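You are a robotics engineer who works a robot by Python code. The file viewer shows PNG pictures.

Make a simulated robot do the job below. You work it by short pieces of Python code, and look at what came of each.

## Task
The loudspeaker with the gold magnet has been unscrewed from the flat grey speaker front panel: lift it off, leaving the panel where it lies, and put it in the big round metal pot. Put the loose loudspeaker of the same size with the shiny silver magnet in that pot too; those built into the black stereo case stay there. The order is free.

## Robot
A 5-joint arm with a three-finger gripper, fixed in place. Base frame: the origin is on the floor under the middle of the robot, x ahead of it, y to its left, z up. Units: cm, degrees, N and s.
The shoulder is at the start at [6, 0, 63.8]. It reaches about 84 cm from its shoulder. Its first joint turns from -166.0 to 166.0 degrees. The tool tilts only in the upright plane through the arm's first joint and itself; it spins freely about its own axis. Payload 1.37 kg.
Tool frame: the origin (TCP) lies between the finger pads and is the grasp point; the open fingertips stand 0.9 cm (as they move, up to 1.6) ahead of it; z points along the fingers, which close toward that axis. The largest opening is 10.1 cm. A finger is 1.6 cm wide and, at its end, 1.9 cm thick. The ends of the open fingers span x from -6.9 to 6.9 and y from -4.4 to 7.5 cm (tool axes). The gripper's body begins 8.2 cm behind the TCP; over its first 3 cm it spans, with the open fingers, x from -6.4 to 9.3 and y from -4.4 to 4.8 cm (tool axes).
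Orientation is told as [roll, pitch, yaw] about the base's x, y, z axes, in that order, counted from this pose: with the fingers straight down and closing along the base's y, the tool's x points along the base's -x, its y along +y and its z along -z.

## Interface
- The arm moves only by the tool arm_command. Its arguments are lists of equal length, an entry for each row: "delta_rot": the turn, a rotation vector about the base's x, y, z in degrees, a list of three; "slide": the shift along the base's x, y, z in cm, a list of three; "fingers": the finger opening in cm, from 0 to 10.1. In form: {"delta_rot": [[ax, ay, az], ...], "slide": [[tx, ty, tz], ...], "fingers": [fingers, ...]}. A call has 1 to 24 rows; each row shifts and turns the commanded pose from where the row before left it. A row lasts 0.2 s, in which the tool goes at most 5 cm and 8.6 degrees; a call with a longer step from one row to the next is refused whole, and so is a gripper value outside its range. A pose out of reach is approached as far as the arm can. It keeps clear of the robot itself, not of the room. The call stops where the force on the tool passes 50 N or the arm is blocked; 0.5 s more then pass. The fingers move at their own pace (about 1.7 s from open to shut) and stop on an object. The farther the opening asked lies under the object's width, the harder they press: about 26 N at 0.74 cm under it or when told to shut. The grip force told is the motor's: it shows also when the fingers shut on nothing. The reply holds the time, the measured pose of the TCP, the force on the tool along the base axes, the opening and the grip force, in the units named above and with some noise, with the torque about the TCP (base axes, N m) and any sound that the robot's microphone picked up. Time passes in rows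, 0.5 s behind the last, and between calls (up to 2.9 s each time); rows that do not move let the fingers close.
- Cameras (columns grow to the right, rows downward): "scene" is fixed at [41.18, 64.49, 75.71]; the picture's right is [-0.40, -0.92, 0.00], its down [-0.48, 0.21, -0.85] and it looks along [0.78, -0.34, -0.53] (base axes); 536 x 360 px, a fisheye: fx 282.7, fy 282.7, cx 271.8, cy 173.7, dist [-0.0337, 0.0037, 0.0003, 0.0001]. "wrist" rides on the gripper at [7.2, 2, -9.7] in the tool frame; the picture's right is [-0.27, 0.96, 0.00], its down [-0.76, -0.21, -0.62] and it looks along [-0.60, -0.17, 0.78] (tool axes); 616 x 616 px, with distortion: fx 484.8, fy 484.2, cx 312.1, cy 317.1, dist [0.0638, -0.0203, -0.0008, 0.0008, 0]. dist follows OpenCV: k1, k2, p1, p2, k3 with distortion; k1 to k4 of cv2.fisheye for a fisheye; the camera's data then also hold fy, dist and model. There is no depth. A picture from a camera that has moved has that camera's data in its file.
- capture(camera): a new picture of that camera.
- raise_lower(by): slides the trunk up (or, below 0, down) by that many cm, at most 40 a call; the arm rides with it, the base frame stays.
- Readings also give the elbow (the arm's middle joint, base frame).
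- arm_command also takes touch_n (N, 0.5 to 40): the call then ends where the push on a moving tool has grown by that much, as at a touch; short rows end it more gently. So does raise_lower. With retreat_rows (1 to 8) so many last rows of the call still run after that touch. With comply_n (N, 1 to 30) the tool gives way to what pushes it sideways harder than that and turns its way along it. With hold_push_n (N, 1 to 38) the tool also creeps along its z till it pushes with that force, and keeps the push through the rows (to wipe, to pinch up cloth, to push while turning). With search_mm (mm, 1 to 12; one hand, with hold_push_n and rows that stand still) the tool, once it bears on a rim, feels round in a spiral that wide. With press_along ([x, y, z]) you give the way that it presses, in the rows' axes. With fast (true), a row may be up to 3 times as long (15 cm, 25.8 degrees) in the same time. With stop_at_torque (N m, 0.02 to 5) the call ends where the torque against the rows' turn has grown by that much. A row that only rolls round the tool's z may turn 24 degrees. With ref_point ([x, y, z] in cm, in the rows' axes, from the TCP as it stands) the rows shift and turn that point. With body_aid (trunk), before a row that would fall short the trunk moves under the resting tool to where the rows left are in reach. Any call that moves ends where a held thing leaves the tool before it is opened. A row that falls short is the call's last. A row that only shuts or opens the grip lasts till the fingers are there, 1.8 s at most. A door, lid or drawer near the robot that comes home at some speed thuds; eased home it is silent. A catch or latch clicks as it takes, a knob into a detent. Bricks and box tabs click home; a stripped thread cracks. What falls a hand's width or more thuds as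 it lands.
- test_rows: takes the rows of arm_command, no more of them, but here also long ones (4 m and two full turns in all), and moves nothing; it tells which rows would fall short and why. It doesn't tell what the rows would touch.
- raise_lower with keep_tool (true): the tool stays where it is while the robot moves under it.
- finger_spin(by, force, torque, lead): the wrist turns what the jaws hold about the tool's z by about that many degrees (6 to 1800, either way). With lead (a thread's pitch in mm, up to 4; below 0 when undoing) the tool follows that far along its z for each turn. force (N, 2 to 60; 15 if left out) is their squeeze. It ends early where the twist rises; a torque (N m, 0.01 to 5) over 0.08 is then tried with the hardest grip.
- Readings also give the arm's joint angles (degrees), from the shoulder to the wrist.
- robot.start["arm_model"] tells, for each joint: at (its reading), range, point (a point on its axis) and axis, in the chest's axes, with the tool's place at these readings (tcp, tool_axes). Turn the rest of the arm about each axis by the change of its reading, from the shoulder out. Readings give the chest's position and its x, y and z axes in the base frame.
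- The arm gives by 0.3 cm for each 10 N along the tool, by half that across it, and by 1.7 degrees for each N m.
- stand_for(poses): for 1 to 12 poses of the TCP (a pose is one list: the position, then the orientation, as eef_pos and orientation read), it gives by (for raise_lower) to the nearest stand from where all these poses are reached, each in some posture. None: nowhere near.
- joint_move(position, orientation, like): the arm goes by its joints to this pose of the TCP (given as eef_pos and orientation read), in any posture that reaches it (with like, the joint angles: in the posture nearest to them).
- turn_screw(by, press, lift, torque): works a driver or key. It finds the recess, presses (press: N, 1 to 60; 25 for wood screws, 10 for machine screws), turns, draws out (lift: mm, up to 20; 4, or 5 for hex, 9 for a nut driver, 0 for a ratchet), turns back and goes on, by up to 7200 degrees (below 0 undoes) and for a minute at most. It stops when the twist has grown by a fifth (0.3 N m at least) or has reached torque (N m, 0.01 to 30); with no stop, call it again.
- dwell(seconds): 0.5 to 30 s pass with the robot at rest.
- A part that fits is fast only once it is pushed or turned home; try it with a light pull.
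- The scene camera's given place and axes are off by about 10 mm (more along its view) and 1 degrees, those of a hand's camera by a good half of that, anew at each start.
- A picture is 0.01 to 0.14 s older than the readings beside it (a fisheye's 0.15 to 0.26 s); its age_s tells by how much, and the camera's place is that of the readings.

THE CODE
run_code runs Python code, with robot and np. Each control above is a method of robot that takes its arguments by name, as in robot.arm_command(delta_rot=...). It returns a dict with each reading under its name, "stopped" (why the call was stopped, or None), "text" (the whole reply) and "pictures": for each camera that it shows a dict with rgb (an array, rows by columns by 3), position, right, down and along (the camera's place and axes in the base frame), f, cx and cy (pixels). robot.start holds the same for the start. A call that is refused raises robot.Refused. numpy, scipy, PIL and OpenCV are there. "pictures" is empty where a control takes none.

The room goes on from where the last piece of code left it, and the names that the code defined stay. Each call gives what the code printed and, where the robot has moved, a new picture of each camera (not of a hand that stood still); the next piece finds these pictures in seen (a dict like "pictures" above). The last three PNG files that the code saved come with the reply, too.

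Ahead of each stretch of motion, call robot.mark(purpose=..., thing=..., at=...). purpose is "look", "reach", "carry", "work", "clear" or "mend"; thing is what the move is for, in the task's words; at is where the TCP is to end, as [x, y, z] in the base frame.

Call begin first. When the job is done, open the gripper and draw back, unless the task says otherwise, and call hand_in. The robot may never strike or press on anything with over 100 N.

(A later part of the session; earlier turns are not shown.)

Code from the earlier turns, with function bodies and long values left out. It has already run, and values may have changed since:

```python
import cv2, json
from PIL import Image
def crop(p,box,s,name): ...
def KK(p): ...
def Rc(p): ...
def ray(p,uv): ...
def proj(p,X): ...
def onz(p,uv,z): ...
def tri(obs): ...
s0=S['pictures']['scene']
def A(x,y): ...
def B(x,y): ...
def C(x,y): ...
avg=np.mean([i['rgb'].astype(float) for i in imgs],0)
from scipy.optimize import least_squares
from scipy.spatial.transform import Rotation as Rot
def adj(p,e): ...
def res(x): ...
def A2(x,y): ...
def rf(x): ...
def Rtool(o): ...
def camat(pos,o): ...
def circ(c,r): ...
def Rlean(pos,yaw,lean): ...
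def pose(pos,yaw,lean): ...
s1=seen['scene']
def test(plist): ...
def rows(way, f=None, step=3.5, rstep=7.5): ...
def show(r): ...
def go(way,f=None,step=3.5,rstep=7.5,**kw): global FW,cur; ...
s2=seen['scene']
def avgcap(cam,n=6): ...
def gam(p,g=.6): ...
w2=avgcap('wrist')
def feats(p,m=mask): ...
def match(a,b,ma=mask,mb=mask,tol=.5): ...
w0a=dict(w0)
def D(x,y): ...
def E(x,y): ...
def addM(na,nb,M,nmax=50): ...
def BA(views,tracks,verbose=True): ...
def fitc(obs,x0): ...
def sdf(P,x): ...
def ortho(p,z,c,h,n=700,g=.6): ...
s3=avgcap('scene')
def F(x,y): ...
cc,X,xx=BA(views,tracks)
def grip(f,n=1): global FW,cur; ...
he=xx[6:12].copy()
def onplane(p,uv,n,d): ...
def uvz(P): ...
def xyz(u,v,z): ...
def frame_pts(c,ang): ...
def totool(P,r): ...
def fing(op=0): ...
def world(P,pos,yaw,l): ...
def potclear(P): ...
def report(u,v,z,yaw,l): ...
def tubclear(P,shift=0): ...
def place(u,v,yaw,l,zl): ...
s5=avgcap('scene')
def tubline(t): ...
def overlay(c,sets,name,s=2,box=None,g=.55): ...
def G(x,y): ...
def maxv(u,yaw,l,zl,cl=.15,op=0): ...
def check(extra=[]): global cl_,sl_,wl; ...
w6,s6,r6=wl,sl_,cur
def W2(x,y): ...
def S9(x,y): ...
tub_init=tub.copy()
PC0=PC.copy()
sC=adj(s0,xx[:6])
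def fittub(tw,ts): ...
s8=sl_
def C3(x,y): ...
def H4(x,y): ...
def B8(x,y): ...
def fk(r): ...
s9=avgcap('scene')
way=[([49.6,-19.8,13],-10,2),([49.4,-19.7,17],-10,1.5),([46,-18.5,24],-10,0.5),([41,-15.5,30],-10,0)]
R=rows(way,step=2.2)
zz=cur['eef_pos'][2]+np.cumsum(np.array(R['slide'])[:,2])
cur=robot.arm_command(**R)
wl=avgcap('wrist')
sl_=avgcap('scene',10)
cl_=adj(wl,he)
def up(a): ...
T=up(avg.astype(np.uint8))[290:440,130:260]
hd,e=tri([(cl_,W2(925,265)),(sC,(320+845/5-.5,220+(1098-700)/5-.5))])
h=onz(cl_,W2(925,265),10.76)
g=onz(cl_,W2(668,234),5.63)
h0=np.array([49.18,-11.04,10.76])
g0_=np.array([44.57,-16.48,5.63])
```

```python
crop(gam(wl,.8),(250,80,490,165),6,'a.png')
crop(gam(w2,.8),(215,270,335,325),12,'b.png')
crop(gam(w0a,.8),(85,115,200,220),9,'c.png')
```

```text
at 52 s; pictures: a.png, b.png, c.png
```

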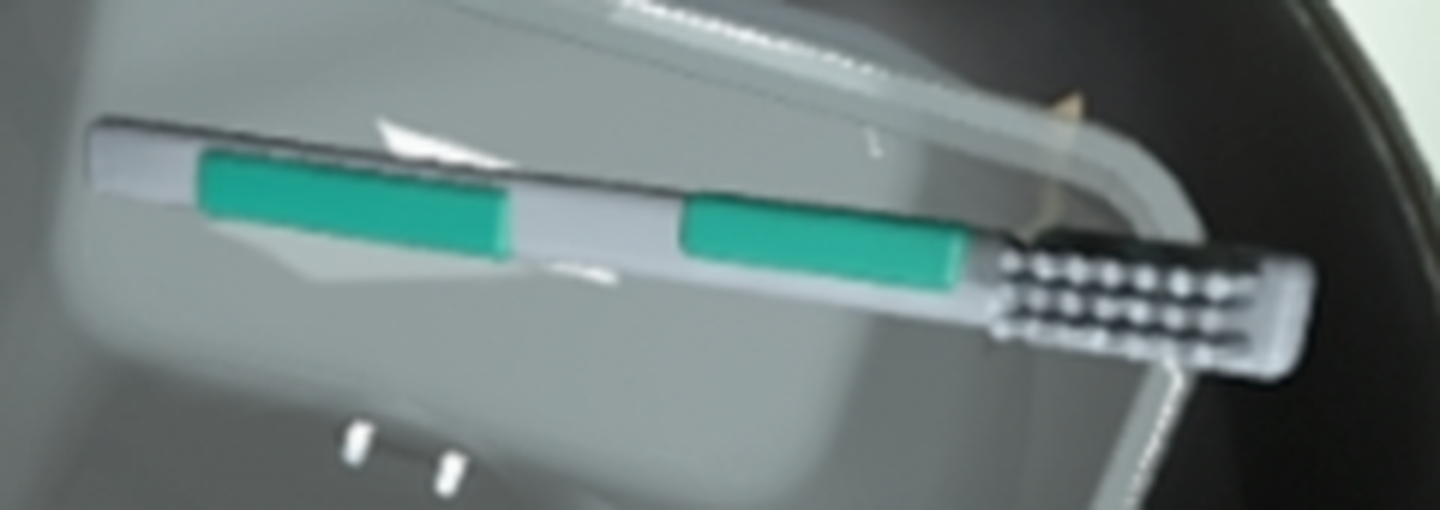

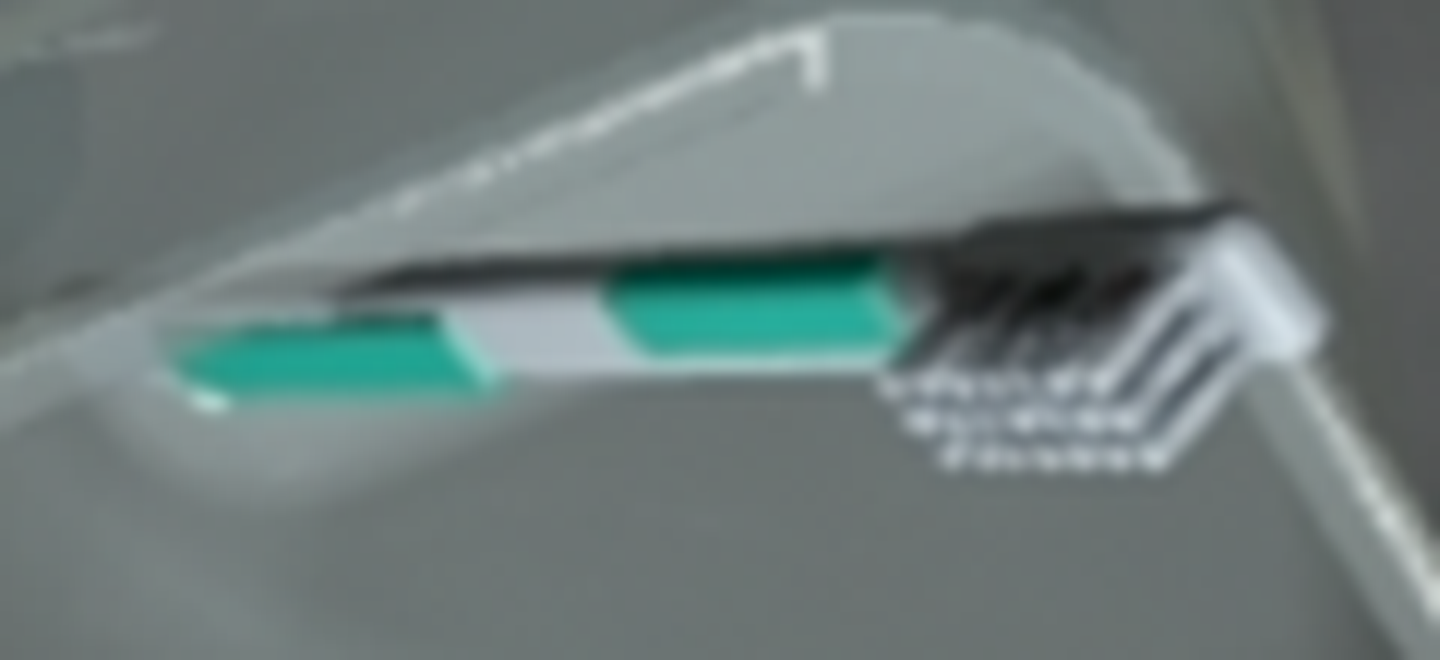

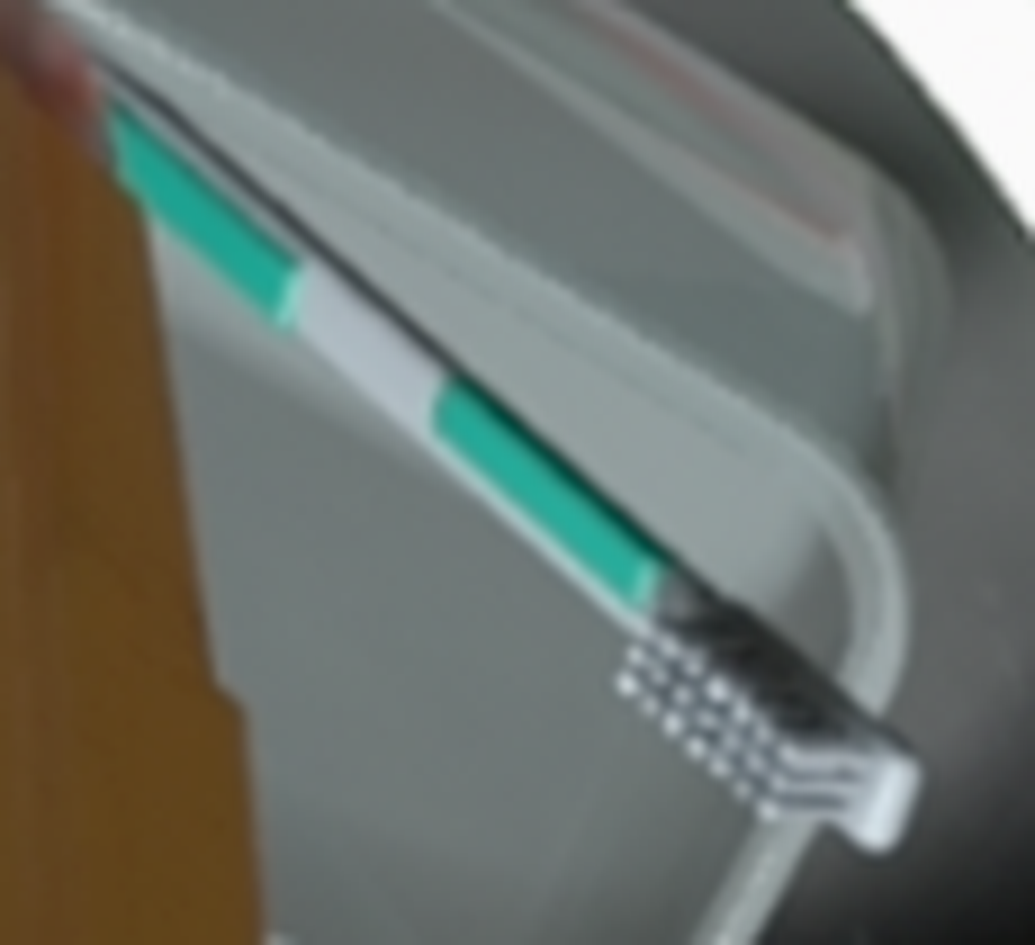

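```python
Fa=lambda x,y:(250+x/6-.5,80+y/6-.5);Fb=lambda x,y:(215+x/12-.5,270+y/12-.5);Fc=lambda x,y:(85+x/9-.5,115+y/9-.5)
pts=[((503,225),(468,348),(292,297)),((682,225),(620,322),(442,405)),((957,258),(890,315),(648,585)),((1212,321),(1133,418),(777,785)),((1255,320),(1207,310),(843,797)),((1297,318),(1275,290),(893,805)),((1002,332),(950,458),(626,686)),((1201,355),(1155,460),(769,810))]
P0=np.array([tri([(cc['w2'],Fb(*b)),(cc['w0'],Fc(*c))])[0] for a,b,c in pts]);uv=np.array([Fa(*a) for a,b,c in pts]);c0=P0[1]
o=least_squares(lambda x:np.r_[(proj(cl_,Rot.from_rotvec(x[:3]).apply(P0-c0)+c0+x[3:])-uv).ravel(),(x[5]-.2)/.3],[0,0,.3,-2,2,0])
print(np.degrees(o.x[:3]).round(1),np.degrees(np.linalg.norm(o.x[:3])),o.x[3:].round(2),np.linalg.norm(o.x[3:]),o.fun.round(1))
```

```text
[-4.3 -3.8 14.6] 15.635124655047916 [-2.    2.21  0.29] 2.997903712657998 [-0.4  0.3  0.6 -0.1  0.8 -0.5 -0.9  1.  -1.4  0.1  0.3 -0.3 -0.5 -0.3
  1.5 -0.3  0.3]
at 52 s; pictures: none, as the robot has not moved
```

Request:
hand_in()

```text
Handed in.
```

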